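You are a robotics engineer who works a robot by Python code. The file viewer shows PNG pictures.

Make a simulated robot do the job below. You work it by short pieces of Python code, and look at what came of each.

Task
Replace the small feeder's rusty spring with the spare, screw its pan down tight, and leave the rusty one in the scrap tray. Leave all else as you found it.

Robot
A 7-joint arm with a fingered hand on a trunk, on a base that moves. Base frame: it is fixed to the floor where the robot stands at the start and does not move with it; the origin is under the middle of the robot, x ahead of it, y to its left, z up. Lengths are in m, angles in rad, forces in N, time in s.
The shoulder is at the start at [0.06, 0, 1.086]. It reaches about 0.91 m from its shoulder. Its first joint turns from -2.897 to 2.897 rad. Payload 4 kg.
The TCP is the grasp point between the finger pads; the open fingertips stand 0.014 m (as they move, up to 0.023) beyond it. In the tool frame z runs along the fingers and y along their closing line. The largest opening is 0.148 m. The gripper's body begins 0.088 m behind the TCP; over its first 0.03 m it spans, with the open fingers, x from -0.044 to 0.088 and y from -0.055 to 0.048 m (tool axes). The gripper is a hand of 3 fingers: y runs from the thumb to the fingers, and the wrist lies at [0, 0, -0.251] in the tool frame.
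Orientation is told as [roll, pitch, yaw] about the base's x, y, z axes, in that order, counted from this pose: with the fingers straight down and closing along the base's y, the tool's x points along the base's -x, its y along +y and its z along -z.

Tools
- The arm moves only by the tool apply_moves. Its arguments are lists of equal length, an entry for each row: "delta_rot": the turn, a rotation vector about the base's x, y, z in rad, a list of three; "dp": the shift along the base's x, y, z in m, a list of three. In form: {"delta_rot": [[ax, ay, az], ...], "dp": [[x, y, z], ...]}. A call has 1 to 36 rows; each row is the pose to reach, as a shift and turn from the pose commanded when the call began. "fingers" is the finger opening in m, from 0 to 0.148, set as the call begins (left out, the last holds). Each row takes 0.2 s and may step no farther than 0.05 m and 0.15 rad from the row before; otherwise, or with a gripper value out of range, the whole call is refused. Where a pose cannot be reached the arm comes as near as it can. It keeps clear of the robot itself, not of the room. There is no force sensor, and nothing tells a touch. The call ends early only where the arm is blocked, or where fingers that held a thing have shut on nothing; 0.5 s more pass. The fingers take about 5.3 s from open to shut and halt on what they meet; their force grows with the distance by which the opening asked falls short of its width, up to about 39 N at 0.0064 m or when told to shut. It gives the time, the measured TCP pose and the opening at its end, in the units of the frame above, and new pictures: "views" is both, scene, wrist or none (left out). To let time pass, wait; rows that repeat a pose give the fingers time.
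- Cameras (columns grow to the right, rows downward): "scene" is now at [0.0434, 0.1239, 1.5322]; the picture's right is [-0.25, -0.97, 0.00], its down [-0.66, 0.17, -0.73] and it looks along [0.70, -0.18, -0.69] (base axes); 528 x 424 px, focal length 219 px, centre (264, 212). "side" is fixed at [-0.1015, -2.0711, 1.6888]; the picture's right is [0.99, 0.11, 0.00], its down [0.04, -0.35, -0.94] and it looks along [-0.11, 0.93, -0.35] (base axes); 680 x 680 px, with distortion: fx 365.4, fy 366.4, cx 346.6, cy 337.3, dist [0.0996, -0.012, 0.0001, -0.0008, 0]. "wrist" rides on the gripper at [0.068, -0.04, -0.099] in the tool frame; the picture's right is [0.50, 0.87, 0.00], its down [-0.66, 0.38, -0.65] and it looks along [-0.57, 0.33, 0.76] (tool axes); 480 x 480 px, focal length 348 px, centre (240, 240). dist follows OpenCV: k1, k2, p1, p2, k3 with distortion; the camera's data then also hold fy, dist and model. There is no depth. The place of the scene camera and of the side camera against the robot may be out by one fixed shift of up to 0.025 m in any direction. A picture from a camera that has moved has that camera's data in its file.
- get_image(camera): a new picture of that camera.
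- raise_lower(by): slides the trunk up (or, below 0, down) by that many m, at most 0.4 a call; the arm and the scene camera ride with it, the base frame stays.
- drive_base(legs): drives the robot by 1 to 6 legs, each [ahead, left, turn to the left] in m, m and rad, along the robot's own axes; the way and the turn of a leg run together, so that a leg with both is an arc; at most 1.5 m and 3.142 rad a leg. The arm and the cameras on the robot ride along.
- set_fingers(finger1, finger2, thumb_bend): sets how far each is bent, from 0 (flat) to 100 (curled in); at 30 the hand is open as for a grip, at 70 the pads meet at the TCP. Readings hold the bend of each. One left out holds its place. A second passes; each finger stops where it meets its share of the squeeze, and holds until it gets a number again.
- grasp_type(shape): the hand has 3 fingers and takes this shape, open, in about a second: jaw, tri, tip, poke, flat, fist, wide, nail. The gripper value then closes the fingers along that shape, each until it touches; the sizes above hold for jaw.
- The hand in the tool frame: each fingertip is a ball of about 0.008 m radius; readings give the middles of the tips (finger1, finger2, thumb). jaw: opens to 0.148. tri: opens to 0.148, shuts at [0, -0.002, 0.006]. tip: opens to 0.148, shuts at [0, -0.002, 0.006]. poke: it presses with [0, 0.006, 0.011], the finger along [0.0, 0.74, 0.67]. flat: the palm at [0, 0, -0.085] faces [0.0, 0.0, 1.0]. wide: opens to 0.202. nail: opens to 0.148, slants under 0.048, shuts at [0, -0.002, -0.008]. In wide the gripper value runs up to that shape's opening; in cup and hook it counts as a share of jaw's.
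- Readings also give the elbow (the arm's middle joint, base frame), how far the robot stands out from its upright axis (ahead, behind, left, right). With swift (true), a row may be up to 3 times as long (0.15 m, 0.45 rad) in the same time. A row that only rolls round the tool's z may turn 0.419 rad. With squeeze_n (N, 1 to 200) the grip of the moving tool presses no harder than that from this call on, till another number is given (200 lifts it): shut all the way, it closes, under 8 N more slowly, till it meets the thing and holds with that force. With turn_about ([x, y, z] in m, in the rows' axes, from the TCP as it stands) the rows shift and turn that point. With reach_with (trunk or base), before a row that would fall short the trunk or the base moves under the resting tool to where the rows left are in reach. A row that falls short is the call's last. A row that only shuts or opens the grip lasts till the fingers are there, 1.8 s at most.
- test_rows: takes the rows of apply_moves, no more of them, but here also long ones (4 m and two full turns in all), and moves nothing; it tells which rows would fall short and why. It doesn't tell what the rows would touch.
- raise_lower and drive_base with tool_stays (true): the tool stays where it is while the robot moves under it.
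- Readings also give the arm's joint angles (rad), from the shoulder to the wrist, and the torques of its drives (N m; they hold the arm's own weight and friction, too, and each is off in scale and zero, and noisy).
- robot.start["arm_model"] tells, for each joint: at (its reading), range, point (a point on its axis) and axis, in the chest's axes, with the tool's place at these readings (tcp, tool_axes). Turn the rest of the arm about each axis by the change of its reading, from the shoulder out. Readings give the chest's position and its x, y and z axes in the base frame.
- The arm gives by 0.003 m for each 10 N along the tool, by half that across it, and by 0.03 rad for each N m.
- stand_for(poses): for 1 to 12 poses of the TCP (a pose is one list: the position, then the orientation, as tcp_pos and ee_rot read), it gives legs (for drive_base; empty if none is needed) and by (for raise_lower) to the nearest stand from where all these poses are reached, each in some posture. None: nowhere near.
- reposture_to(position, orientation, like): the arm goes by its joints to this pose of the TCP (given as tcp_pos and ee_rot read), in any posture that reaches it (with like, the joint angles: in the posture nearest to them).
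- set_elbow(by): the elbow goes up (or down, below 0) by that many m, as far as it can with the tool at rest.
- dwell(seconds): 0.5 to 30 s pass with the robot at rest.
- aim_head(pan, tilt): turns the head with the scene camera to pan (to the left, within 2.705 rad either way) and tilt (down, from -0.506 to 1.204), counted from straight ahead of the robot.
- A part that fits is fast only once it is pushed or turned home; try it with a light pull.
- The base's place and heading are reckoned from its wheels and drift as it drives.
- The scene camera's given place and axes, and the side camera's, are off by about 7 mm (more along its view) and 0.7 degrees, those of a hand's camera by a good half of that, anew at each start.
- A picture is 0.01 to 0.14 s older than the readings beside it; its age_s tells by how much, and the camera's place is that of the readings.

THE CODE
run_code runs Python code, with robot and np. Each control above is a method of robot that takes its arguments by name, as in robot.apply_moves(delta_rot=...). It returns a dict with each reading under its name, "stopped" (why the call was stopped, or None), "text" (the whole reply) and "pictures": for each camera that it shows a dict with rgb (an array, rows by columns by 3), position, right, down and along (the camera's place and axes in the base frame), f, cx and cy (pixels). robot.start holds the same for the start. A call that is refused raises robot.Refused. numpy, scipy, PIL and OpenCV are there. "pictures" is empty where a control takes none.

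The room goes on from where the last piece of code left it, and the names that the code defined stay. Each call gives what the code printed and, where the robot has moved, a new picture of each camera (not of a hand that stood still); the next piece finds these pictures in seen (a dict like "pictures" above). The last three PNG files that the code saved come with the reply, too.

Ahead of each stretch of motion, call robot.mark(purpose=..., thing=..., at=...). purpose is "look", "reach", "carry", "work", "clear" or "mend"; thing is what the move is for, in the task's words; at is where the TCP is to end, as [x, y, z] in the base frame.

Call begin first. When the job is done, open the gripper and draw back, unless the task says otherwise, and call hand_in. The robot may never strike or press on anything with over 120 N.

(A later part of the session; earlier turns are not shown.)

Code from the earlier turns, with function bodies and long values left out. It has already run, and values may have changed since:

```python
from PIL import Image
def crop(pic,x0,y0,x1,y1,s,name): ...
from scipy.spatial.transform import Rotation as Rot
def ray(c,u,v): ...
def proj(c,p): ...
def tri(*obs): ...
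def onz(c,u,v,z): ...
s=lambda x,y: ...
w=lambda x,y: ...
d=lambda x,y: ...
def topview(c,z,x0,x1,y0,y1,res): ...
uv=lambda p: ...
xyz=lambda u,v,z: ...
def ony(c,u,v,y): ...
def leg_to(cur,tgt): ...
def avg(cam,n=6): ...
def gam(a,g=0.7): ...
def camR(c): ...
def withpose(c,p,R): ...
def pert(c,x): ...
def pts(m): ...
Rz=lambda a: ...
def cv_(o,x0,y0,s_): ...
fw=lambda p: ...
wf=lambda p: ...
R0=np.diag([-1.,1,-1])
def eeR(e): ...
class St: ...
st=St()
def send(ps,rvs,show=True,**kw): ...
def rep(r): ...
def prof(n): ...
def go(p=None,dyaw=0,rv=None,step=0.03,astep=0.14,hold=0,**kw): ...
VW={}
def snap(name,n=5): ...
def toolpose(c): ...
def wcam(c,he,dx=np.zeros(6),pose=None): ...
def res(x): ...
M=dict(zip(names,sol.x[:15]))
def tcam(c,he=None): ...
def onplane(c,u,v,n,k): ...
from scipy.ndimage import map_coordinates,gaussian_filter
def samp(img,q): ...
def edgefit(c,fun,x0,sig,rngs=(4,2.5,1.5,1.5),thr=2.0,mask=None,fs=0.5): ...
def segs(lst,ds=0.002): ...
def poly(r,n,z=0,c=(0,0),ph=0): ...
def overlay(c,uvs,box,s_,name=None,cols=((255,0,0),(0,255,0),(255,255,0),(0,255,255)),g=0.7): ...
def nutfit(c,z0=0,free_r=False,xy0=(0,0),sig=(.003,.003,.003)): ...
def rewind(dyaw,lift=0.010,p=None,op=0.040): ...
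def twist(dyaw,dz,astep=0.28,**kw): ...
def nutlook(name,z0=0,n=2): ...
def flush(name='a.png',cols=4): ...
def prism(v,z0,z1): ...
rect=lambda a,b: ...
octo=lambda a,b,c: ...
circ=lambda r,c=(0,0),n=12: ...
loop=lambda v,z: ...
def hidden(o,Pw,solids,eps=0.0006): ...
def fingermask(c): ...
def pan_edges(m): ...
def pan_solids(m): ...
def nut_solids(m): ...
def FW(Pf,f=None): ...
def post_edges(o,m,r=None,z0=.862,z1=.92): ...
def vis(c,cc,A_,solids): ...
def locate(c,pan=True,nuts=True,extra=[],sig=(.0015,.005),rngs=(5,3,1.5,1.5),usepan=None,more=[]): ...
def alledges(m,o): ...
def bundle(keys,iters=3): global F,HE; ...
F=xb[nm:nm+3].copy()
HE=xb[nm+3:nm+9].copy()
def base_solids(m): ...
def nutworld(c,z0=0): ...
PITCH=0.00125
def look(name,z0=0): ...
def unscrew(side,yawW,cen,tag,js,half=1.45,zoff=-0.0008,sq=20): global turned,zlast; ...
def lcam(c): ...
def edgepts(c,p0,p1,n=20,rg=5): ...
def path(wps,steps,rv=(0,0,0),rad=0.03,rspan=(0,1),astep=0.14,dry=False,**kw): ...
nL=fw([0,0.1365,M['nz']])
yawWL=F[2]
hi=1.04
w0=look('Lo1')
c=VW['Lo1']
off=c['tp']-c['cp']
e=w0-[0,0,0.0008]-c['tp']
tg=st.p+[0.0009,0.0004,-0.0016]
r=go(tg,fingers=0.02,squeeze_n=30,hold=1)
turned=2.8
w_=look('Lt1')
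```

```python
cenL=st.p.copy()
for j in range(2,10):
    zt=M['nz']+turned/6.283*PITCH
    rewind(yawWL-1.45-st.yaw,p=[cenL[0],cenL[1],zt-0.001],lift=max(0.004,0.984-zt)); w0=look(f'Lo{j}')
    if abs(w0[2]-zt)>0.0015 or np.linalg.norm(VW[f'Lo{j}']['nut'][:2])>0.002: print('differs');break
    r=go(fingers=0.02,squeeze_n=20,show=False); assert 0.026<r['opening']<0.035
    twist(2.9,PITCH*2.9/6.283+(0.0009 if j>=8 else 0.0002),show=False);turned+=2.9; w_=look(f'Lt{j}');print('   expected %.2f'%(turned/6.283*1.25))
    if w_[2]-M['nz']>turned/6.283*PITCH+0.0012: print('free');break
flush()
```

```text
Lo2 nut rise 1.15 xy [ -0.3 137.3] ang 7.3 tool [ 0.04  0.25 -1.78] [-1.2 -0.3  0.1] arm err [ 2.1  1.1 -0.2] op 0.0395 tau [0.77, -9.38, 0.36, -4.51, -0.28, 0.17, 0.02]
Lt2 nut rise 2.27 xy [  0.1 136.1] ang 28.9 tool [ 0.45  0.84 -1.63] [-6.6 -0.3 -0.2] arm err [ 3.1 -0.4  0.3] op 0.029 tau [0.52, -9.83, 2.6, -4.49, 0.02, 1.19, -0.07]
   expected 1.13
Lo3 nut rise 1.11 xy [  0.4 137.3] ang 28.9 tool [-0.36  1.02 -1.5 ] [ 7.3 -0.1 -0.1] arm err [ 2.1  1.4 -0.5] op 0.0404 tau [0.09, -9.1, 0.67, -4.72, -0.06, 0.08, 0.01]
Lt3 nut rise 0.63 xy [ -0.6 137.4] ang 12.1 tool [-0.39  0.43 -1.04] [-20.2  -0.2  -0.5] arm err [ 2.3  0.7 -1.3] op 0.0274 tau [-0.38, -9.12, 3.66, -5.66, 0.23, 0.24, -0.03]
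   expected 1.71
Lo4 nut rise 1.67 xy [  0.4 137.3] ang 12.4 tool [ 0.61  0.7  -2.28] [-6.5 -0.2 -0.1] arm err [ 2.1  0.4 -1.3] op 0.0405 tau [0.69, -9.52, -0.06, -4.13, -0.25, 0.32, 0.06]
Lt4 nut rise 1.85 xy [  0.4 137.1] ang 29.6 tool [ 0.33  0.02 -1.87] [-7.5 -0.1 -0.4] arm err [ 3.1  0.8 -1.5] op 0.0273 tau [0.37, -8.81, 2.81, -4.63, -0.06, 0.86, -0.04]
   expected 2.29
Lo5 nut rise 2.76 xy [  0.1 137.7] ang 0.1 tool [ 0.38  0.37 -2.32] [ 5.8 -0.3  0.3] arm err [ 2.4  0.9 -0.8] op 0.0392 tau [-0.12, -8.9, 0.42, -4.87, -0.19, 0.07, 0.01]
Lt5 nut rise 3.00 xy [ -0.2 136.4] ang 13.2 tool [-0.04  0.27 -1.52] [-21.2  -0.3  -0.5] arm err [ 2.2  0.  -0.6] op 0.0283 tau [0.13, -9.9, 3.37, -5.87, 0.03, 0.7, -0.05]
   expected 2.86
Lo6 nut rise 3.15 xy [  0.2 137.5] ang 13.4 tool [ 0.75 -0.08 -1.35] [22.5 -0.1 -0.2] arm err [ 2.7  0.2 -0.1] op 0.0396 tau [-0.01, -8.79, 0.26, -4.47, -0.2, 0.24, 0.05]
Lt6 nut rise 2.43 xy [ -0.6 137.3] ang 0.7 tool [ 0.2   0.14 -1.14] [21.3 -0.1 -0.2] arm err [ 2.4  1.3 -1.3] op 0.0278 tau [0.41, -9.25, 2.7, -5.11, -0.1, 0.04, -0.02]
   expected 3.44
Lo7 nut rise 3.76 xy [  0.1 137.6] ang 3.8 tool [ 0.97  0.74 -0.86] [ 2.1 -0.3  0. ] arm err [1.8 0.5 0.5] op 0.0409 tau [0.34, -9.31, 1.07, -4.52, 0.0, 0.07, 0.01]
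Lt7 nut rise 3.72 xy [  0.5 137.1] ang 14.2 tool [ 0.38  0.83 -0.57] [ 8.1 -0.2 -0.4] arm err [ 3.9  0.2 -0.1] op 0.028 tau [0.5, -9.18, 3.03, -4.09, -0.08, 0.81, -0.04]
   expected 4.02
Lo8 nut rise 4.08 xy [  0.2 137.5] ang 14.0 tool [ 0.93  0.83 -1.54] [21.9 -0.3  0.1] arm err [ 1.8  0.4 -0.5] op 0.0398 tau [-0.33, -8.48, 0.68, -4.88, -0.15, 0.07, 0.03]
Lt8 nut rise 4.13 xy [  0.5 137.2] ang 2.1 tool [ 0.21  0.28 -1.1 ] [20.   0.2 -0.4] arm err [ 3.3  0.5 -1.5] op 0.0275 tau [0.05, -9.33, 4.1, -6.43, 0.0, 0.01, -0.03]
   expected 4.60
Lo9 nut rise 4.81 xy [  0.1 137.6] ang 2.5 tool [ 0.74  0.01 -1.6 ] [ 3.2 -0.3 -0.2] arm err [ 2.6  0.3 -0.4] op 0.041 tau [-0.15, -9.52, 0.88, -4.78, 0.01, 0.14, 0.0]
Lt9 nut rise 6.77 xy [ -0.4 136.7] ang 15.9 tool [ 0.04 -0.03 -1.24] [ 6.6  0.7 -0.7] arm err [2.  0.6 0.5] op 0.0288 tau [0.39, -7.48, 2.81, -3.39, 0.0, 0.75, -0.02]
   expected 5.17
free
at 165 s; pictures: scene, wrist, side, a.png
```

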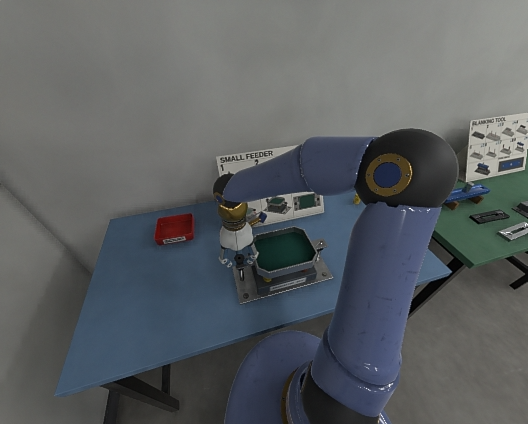

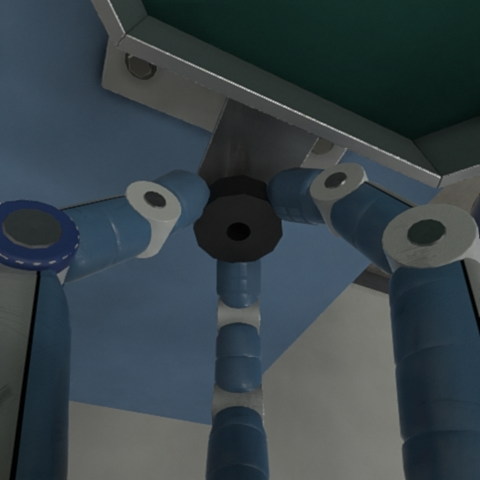

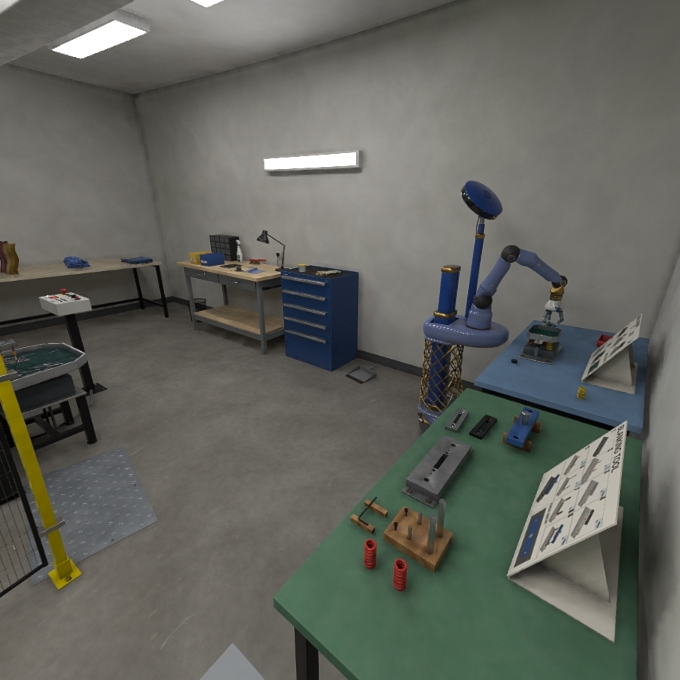

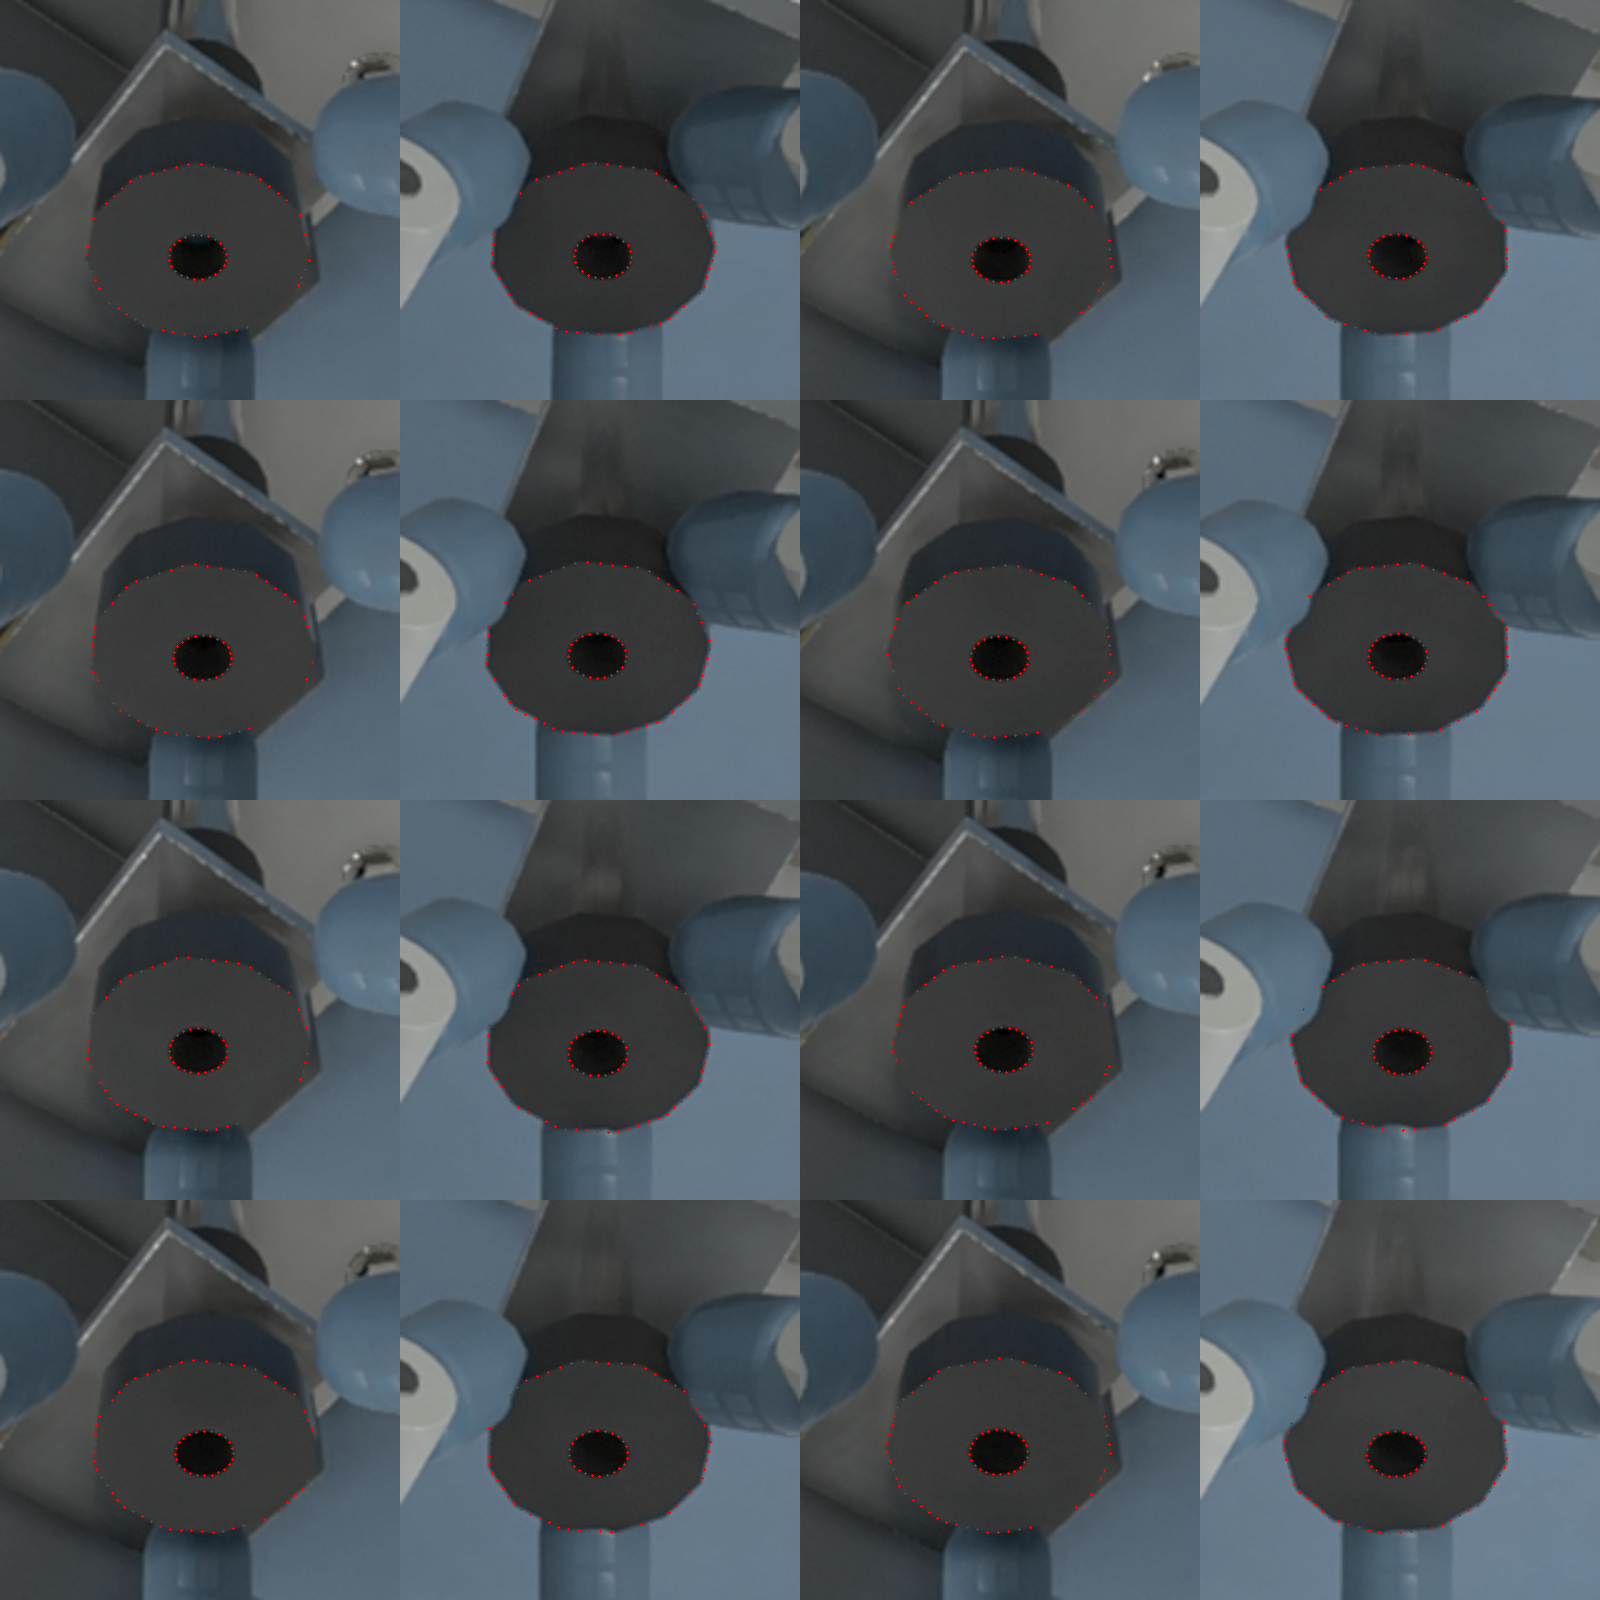

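```python
parkL=fw([0.065,-0.26,0.8683-0.0006])
fm=fingermask(VW['Lt9'])
def wouldsee(p,yaw,pt,fm=fm):
    cc=wcam(VW['w1'],HE,pose=(np.array(p),Rz(yaw)));q=proj(cc,pt);ok=(q>0).all() and (q<479).all()
    return np.round(q),bool(ok and not fm[int(q[1]),int(q[0])])
p0=st.p.copy();best=None
for f in (0.5,0.6,0.7,0.8):
    p=p0+(parkL-p0)*f;p[2]=1.02;y=st.yaw+(-2.11-st.yaw)*min(1,f/0.8)
    print(f,wf(p),y,wouldsee(p,y,fw([0,-.1365,.96])))
```

```text
0.5 [ 0.0316 -0.0624  1.02  ] -0.977960953525338 (array([67., 67.]), True)
0.6 [ 0.0383 -0.1019  1.02  ] -1.3553073023502247 (array([138.,  95.]), True)
0.7 [ 0.045  -0.1414  1.02  ] -1.732653651175112 (array([181.,  66.]), True)
0.8 [ 0.0516 -0.181   1.02  ] -2.11 (array([177., -11.]), False)
at 165 s; pictures: none, as the robot has not moved
```

```python
robot.mark(purpose='carry',thing="left thumb nut of the pan",at=parkL.tolist())
pm=p0+(parkL-p0)*0.62;pm[2]=1.02
path([[p0[0],p0[1],1.02],pm],[.003,.015,.03],rv=[0,0,-1.4-st.yaw],rad=[0.015],rspan=(.1,1))
c=snap('mid',6);x,j=nutfit(c,-.0012);print(x[:3]*1000,np.degrees(x[3:6]),j['med'])
p,R,i=locate(c,nuts=False);print(p-st.p,i['n'],i['med'])
crop(gam(c['rgb']),70,20,240,170,7,'a.png')
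assert abs(x[2]+.0012)<.0015 and st.r['opening']>0.025
path([[parkL[0],parkL[1],1.02],parkL+[0,0,0.015],parkL],[.02,.035,.01,.004],rv=[0,0,-2.11-st.yaw],rad=[0.05,0.001],rspan=(0,.55))
robot.mark(purpose='clear',thing="left thumb nut of the pan",at=st.p.tolist())
go(fingers=0.046)
c=snap('pL3',3);x,j=nutfit(c,0);print(x[:3]*1000,np.degrees(x[3:6]),j['med']);p,R=toolpose(c);nutL_park=p+R@R0@x[:3];print(nutL_park,wf(nutL_park))
```

```text
t 169.6 tcp [0.7447, -0.0879, 1.0234] err mm [ 0.7 -0.2  3.4] rot err [ 0.    -0.001 -0.001] open 0.0289 bend [64.0, 64.0, 62.0]  
   q [0.873, 0.363, 0.641, 1.763, -0.239, 1.094, -0.867] tau [-0.69, -10.33, 1.7, -5.8, -0.03, -0.02, 0.03] trunk 0.069
[-0.1851  0.1604 -1.2243] [ 7.1819  0.4361 -0.2479] 0.12957659745598027
[ 0.0013 -0.0005  0.0016] 191 0.2845991359053267
t 173.1 tcp [0.6878, -0.2298, 0.8677] err mm [-0.6 -0.4  0. ] rot err [-0.003 -0.002  0.007] open 0.0278 bend [64.0, 64.0, 62.0]  
   q [0.84, 0.799, 0.349, 1.51, -0.319, 0.887, -0.396] tau [0.24, -17.03, 1.86, -4.71, 0.01, 0.0, -0.02] trunk 0.069
t 174.3 tcp [0.6874, -0.2298, 0.8676] err mm [-1.  -0.4 -0.1] rot err [-0.003 -0.003  0.002] open 0.0457 bend [58.0, 58.0, 57.0]  
   q [0.841, 0.798, 0.349, 1.51, -0.319, 0.885, -0.398] tau [-0.22, -16.84, 2.04, -4.95, 0.01, 0.06, -0.01] trunk 0.069
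[ 0.5007 -0.3523 -1.0818] [ 5.4713 -0.3193 -0.2752] 0.1559490198310549
[ 0.6878 -0.229   0.8687] [ 0.0643 -0.2599  0.8687]
at 174 s; pictures: scene, wrist, side, a.png
```

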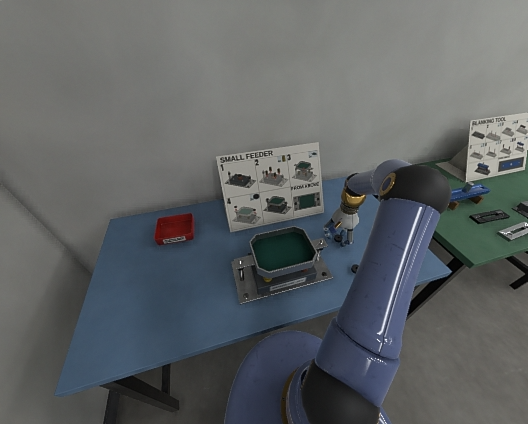

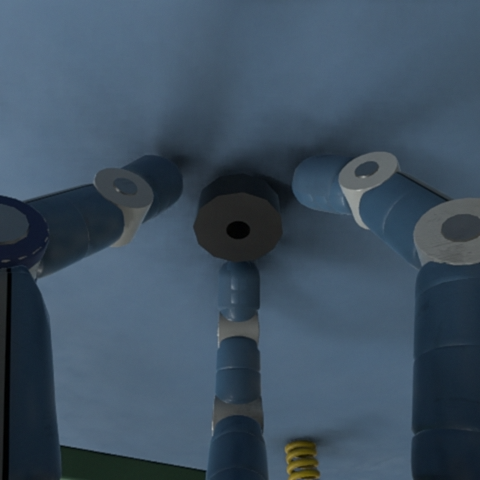

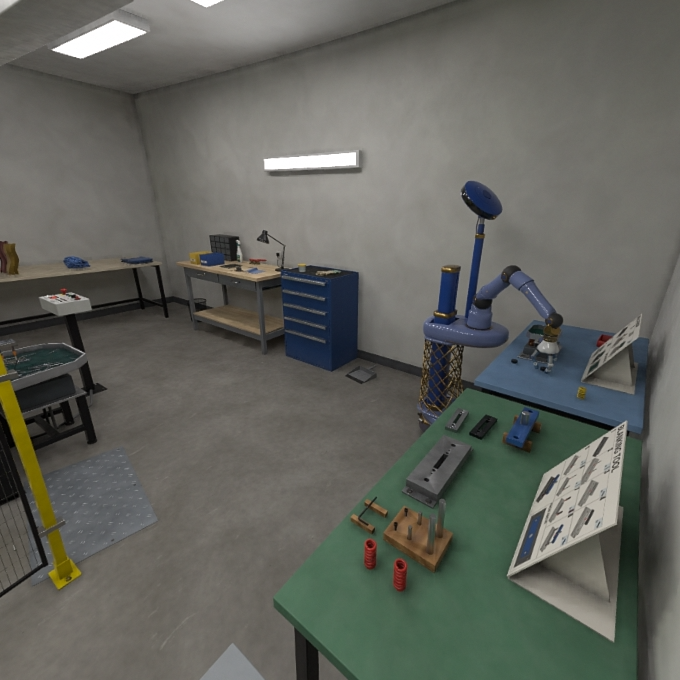

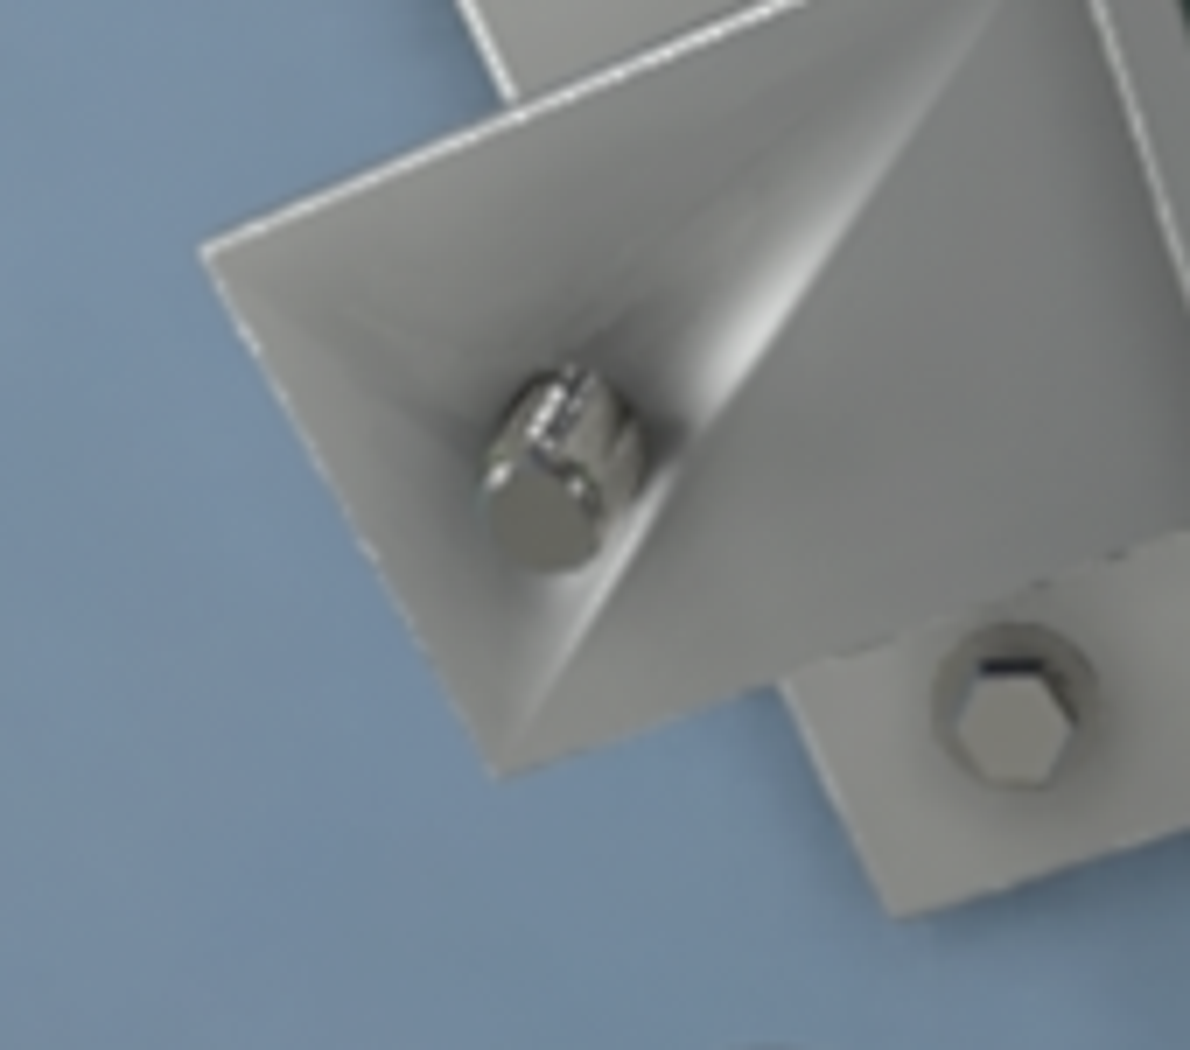

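```python
yawP=F[2]-np.pi/2+0.006
pg=fw([0.0175,0,0.97])-[0.001,0,0]
robot.mark(purpose='reach',thing="the feeder's pan",at=pg.tolist())
path([[st.p[0],st.p[1],1.04],[pg[0],pg[1],1.04]],[.015,.035,.025],rv=[0,0,yawP-st.yaw],rad=[0.04],fingers=0.148)
r=robot.grasp_type(shape='wide');st.r=r;print(r['text'])
c=snap('P0',4);p,R,i=locate(c,nuts=False);print(p-st.p,i['n'],i['med'])
overlay(c,[i['uv'][i['ok']]],(0,0,480,480),2,'a.png')
S3=avg('scene',4);crop(gam(S3['rgb']),215,170,355,310,7,'b.png')
D3=avg('side',4);crop(gam(D3['rgb']),495,265,595,365,9,'c.png')
```

```text
t 177.9 tcp [0.7816, 0.0165, 1.0384] err mm [ 1.  -1.4 -1.6] rot err [-0.003  0.003 -0.001] open 0.148 bend [30.0, 30.0, 30.0]  
   q [0.613, 0.18, 0.562, 1.916, -0.112, 1.075, -0.016] tau [-0.03, -8.47, 0.9, -5.96, 0.07, 0.13, -0.05] trunk 0.069
t: 178.8
tcp_pos: [0.7818, 0.0162, 1.0383]
ee_rot: [-0.002, -0.003, -2.107]
opening: 0.2016
shape: wide
bend: [5.0, 5.0, 0.0]
fingertips: [[0.0952, 0.0553, -0.0105], [-0.0958, 0.0553, -0.011], [0.0, -0.1087, -0.0136]]
joint angles: [0.614, 0.182, 0.562, 1.915, -0.112, 1.077, -0.017]
joint torques: [-0.14, -8.75, 0.85, -5.48, 0.01, 0.04, -0.01]
elbow: [0.5258, 0.1812, 1.4133]
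trunk travel left (down, up): [-0.521, 0.069]
robot x, y, heading: [0.4201, 0.2844, -0.547]
stands out: [0.516, 0.293, 0.32, 0.315]
chest position: [0.4222, 0.2866, 1.0857]
chest axes: [[0.8546, -0.5192, 0.0], [0.5192, 0.8546, 0.0], [0.0001, 0.0, 1.0]]
head pan, tilt: [-0.257, 0.756]
[ 0.0026  0.0003 -0.0009] 445 0.20730113594932448
at 179 s; pictures: scene, wrist, side, a.png, b.png, c.png
```

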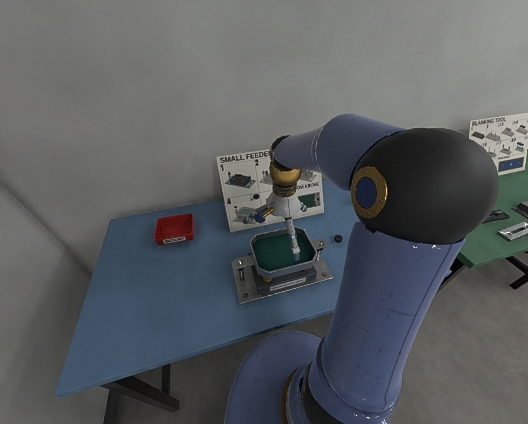

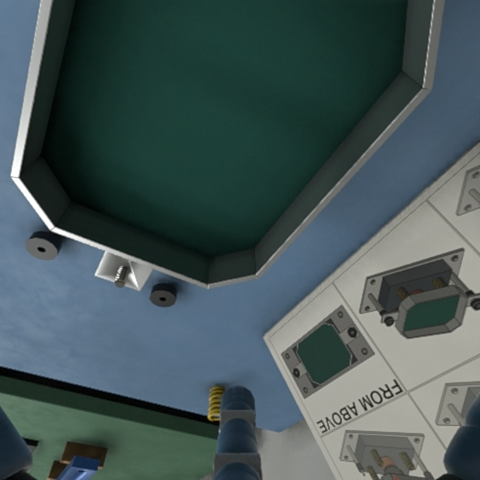

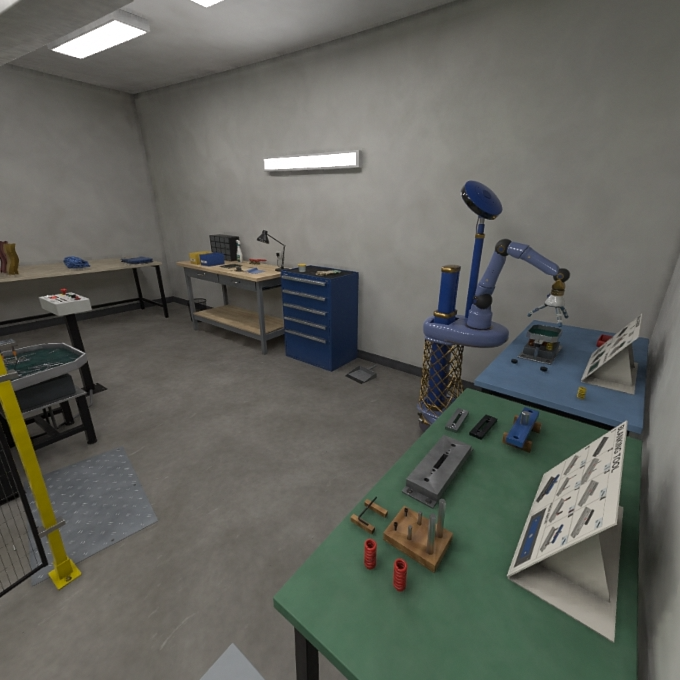

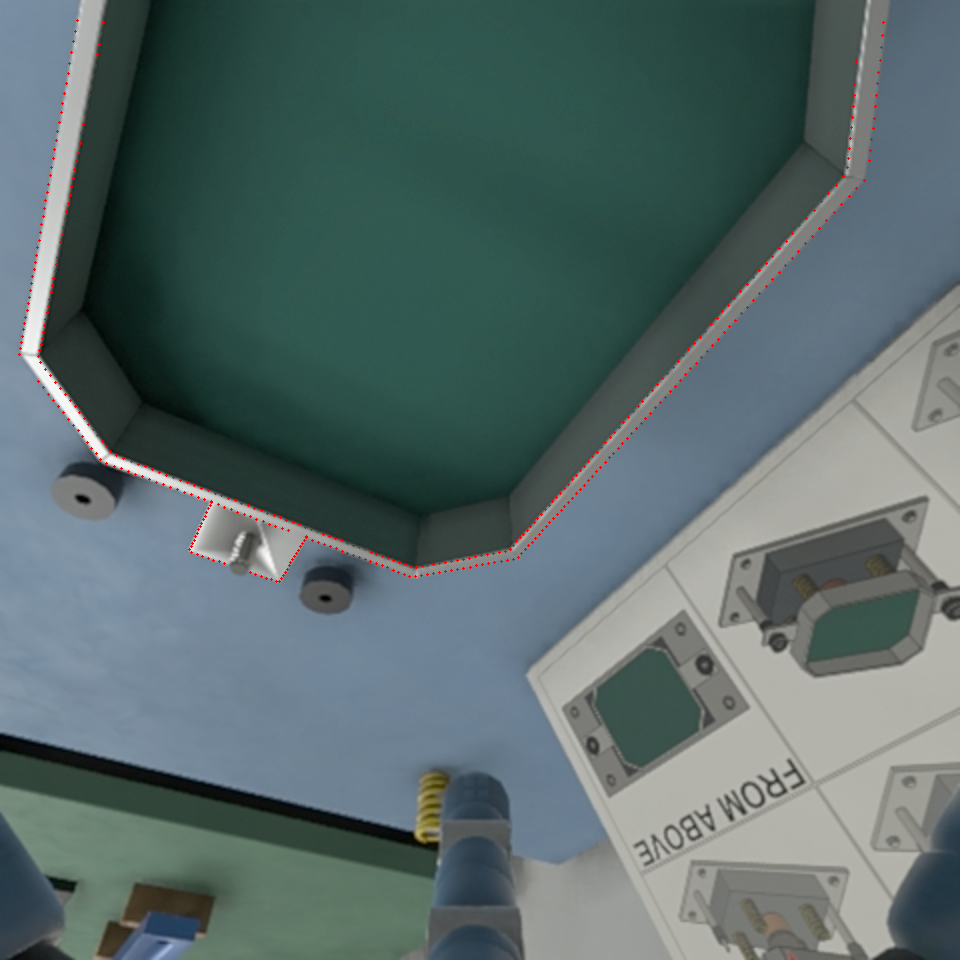

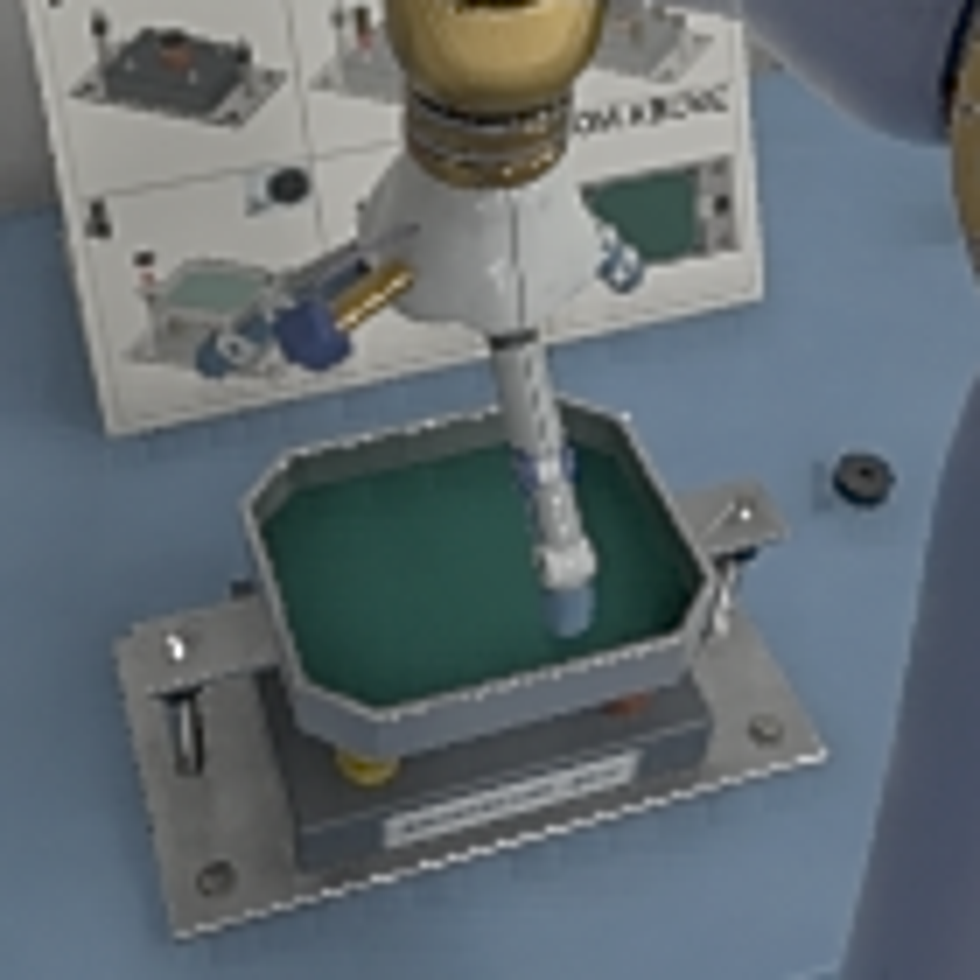

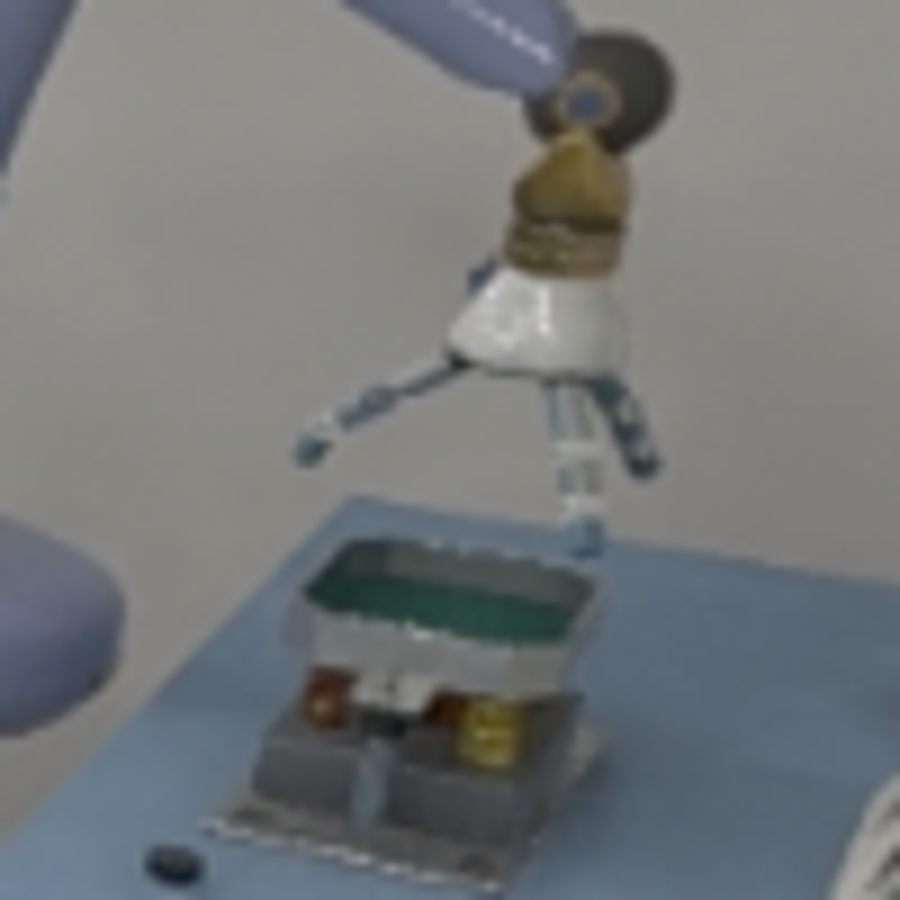

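```python
cc=lcam(VW['P0'])
w_=M['wt'];inner=octo(M['ra']-w_,M['rb']-w_,M['c']-w_*.586)
for q in [(510,495),(419,513),(141,403),(805,141)]:
    o,dd=ray(cc,q[0]/2,q[1]/2);o=wf(o);dd=Rz(-F[2])@dd
    b=min(((np.linalg.norm((o+dd*t)[:2]-v),(o+dd*t)[2]) for v in np.array(inner) for t in [(v-o[:2])@dd[:2]/(dd[:2]@dd[:2])] if t>0));print(b)
print(Rot.from_matrix(VW['P0']['tR']@st.R.T).as_rotvec())
pg=fw([0.0175,0,0.97])-[0.0018,0.0008,0]
r=go([pg[0],pg[1],1.004],fingers=0.126,step=0.004);print(r['fingertips'])
```

```text
(np.float64(0.001370879049405179), np.float64(0.9556973038961557))
(np.float64(0.00015746661628546378), np.float64(0.9562327870016583))
(np.float64(0.0009163412591823667), np.float64(0.9578025400743676))
(np.float64(0.0005348672233198282), np.float64(0.9579081595275489))
[-0.0005  0.0003  0.0004]
t 181.2 tcp [0.7797, 0.0148, 1.006] err mm [-0.1 -2.3  2. ] rot err [-0.002  0.002 -0.001] open 0.1231 bend [36.0, 36.0, 37.0]  
   q [0.6, 0.227, 0.546, 1.976, -0.143, 0.977, 0.003] tau [0.14, -9.57, 1.04, -4.94, 0.06, 0.02, -0.03] trunk 0.069
[[0.062, 0.0355, 0.0056], [-0.061, 0.0353, 0.0067], [0.0001, -0.0712, 0.0066]]
at 181 s; pictures: scene, wrist, side
```

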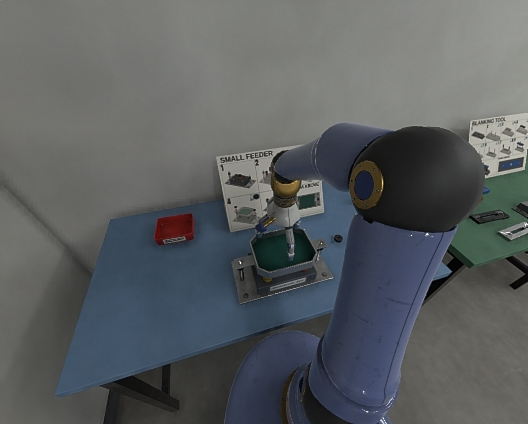

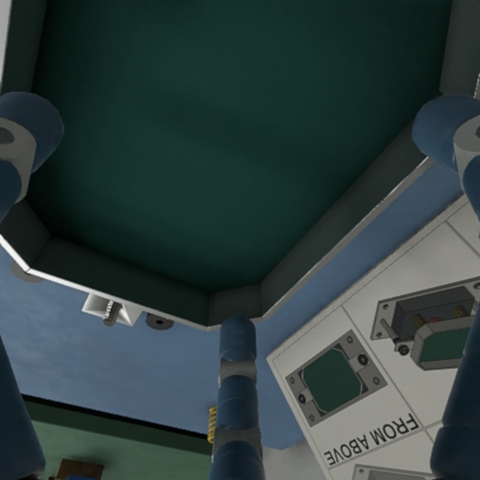

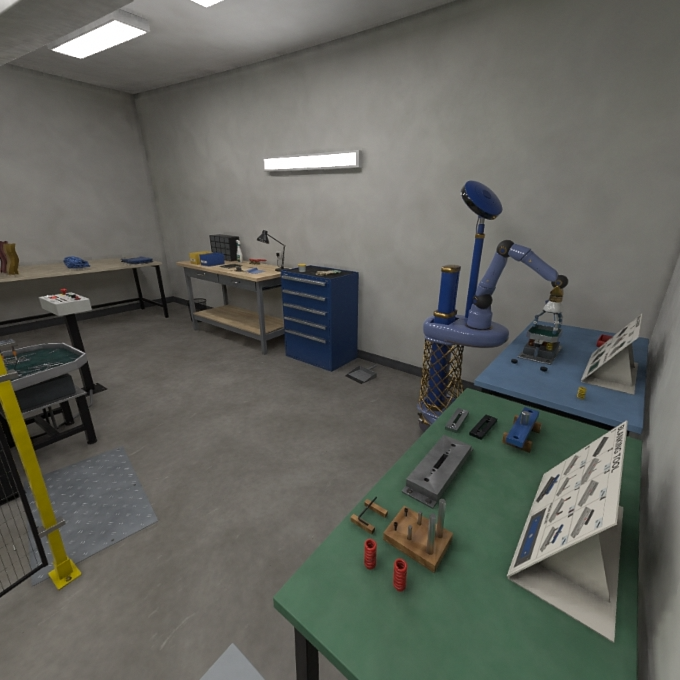

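```python
c=snap('P1',3);p,R,i=locate(c,nuts=False);print(wf(p),p-st.p,i['n'],i['med'])
off=p-st.p
tg=fw([0.0175,0,0.9745]);tg[:2]-=(off[:2]+[0.0018,0.0003])/2
r=go(tg,step=0.01)
c=snap('P2',4);p,R,i=locate(c,nuts=False);print(wf(p),p-st.p,Rot.from_matrix(R@st.R.T).as_rotvec(),i['n'],i['med'])
Sg=avg('scene',8)
assert np.linalg.norm(wf(p)-[.0175,0,.9745])<0.004
r=go(fingers=0.156,squeeze_n=30);print(r['fingertips'],[round(float(np.hypot(*t[:2])),4) for t in r['fingertips']])
c=snap('P3',4);p,R,i=locate(c,nuts=False);print(wf(p),p-st.p,Rot.from_matrix(R@st.R.T).as_rotvec(),i['n'],i['med'])
Image.fromarray(np.hstack([overlay(VW[k],[VW[k]['li']['uv'][VW[k]['li']['ok']]],(0,0,480,480),2) for k in ('P2','P3')])).save('a.png')
```

```text
[ 0.0179 -0.0017  1.0046] [ 0.0013 -0.0008  0.0006] 282 0.1950470079833903
t 182.3 tcp [0.7798, 0.0179, 0.9749] err mm [-0.2 -0.2  0.4] rot err [-0.002  0.003 -0.001] open 0.1244 bend [36.0, 36.0, 37.0]  
   q [0.578, 0.276, 0.531, 2.019, -0.18, 0.892, 0.038] tau [-0.09, -10.26, 1.24, -4.69, 0.02, 0.0, -0.04] trunk 0.069
[ 0.0187 -0.0009  0.9737] [ 0.0021 -0.0016 -0.0008] [-0.0015  0.0077 -0.0052] 236 0.19681200878913088
t 187.8 tcp [0.7784, 0.0184, 0.9741] err mm [-1.6  0.3 -0.4] rot err [0.005 0.008 0.001] open 0.134 bend [30.0, 31.0, 32.0]  
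   q [0.576, 0.278, 0.531, 2.018, -0.18, 0.899, 0.037] tau [-0.18, -10.81, 1.14, -7.59, 0.29, -1.87, 0.18] trunk 0.069
[[0.0729, 0.0384, 0.0033], [-0.0707, 0.0374, 0.0003], [-0.0002, -0.0773, 0.0059]] [0.0824, 0.08, 0.0773]
[ 0.015  -0.0003  0.9742] [-0.0007  0.0007 -0.0003] [-0.007   0.0116  0.0039] 241 0.1606167668728955
at 188 s; pictures: scene, wrist, side, a.png
```

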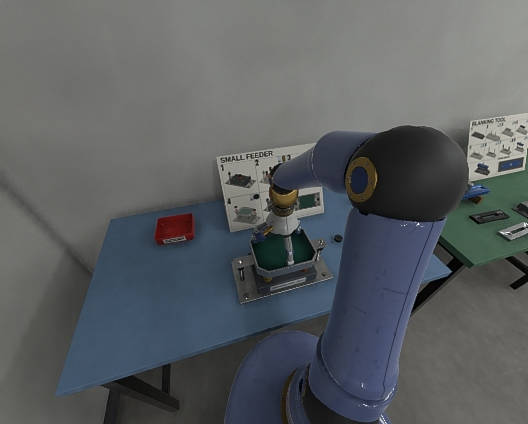

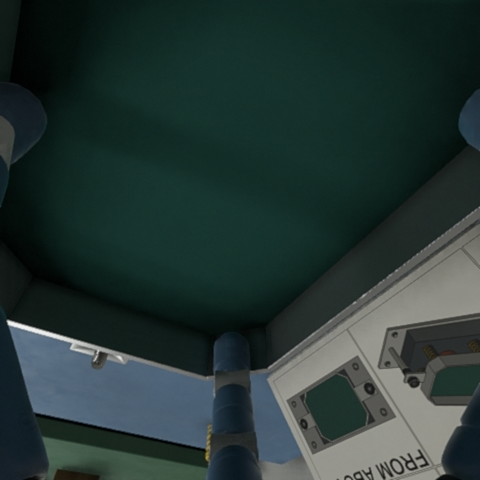

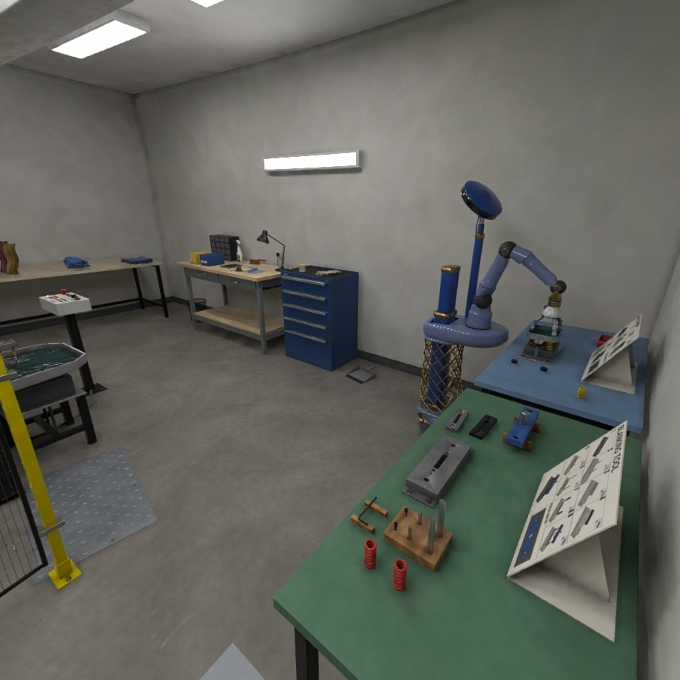

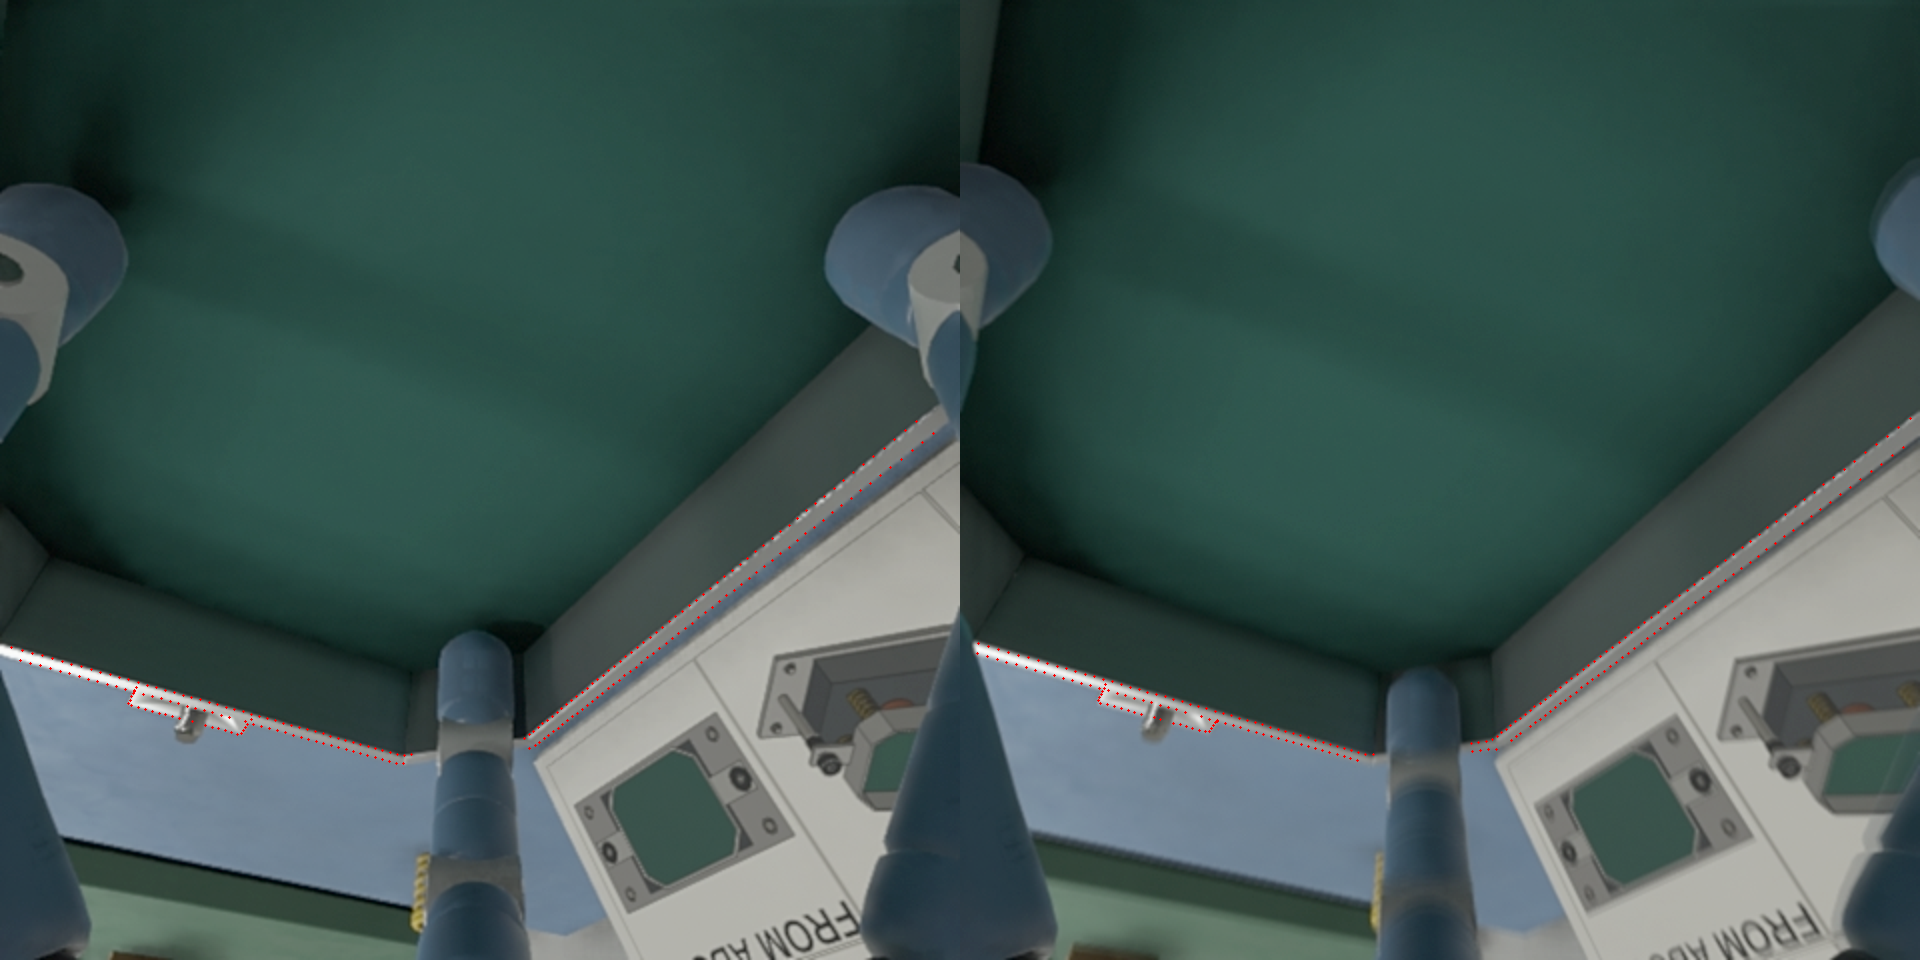

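```python
print(st.r['text'])
ps=[robot.get_image(camera='wrist')['pictures']['wrist'] for i in range(5)]
for p_ in ps: print(p_['position'],p_['along'],p_['age_s'],np.abs(gaussian_filter(p_['rgb'].astype(float)-ps[0]['rgb'],(1.5,1.5,0))).max())
Image.fromarray(np.hstack([gam(ps[0]['rgb'])]+[np.clip(128+3*(p_['rgb'].astype(int)-ps[0]['rgb']),0,255).astype(np.uint8) for p_ in (ps[2],ps[4],VW['P3'])])).save('a.png')
```

```text
t: 187.8
tcp_pos: [0.7784, 0.0184, 0.9741]
ee_rot: [-0.009, 0.0, -2.105]
opening: 0.134
shape: wide
bend: [30.0, 31.0, 32.0]
fingertips: [[0.0729, 0.0384, 0.0033], [-0.0707, 0.0374, 0.0003], [-0.0002, -0.0773, 0.0059]]
joint angles: [0.576, 0.278, 0.531, 2.018, -0.18, 0.899, 0.037]
joint torques: [-0.18, -10.81, 1.14, -7.59, 0.29, -1.87, 0.18]
elbow: [0.5434, 0.1541, 1.4009]
joints allow a turn about the tool's z of: [3.142, -3.84]
trunk travel left (down, up): [-0.521, 0.069]
robot x, y, heading: [0.4201, 0.2843, -0.547]
stands out: [0.498, 0.293, 0.32, 0.315]
chest position: [0.4217, 0.2859, 1.0852]
chest axes: [[0.8547, -0.519, 0.0005], [0.519, 0.8547, -0.0001], [-0.0004, 0.0003, 1.0]]
head pan, tilt: [-0.257, 0.756]
[0.7785 0.0988 1.0759] [-0.0093 -0.656  -0.7546] 0.033 0.0
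[0.7785 0.0988 1.0759] [-0.0094 -0.6563 -0.7544] 0.046 29.586133533534863
[0.7785 0.0988 1.0759] [-0.0094 -0.6563 -0.7544] 0.026 42.97747165781418
[0.7785 0.0988 1.0759] [-0.0095 -0.6563 -0.7544] 0.04 37.6011960943236
[0.7784 0.0988 1.0759] [-0.0096 -0.6562 -0.7545] 0.029 42.56157055498983
at 190 s; pictures: a.png
```

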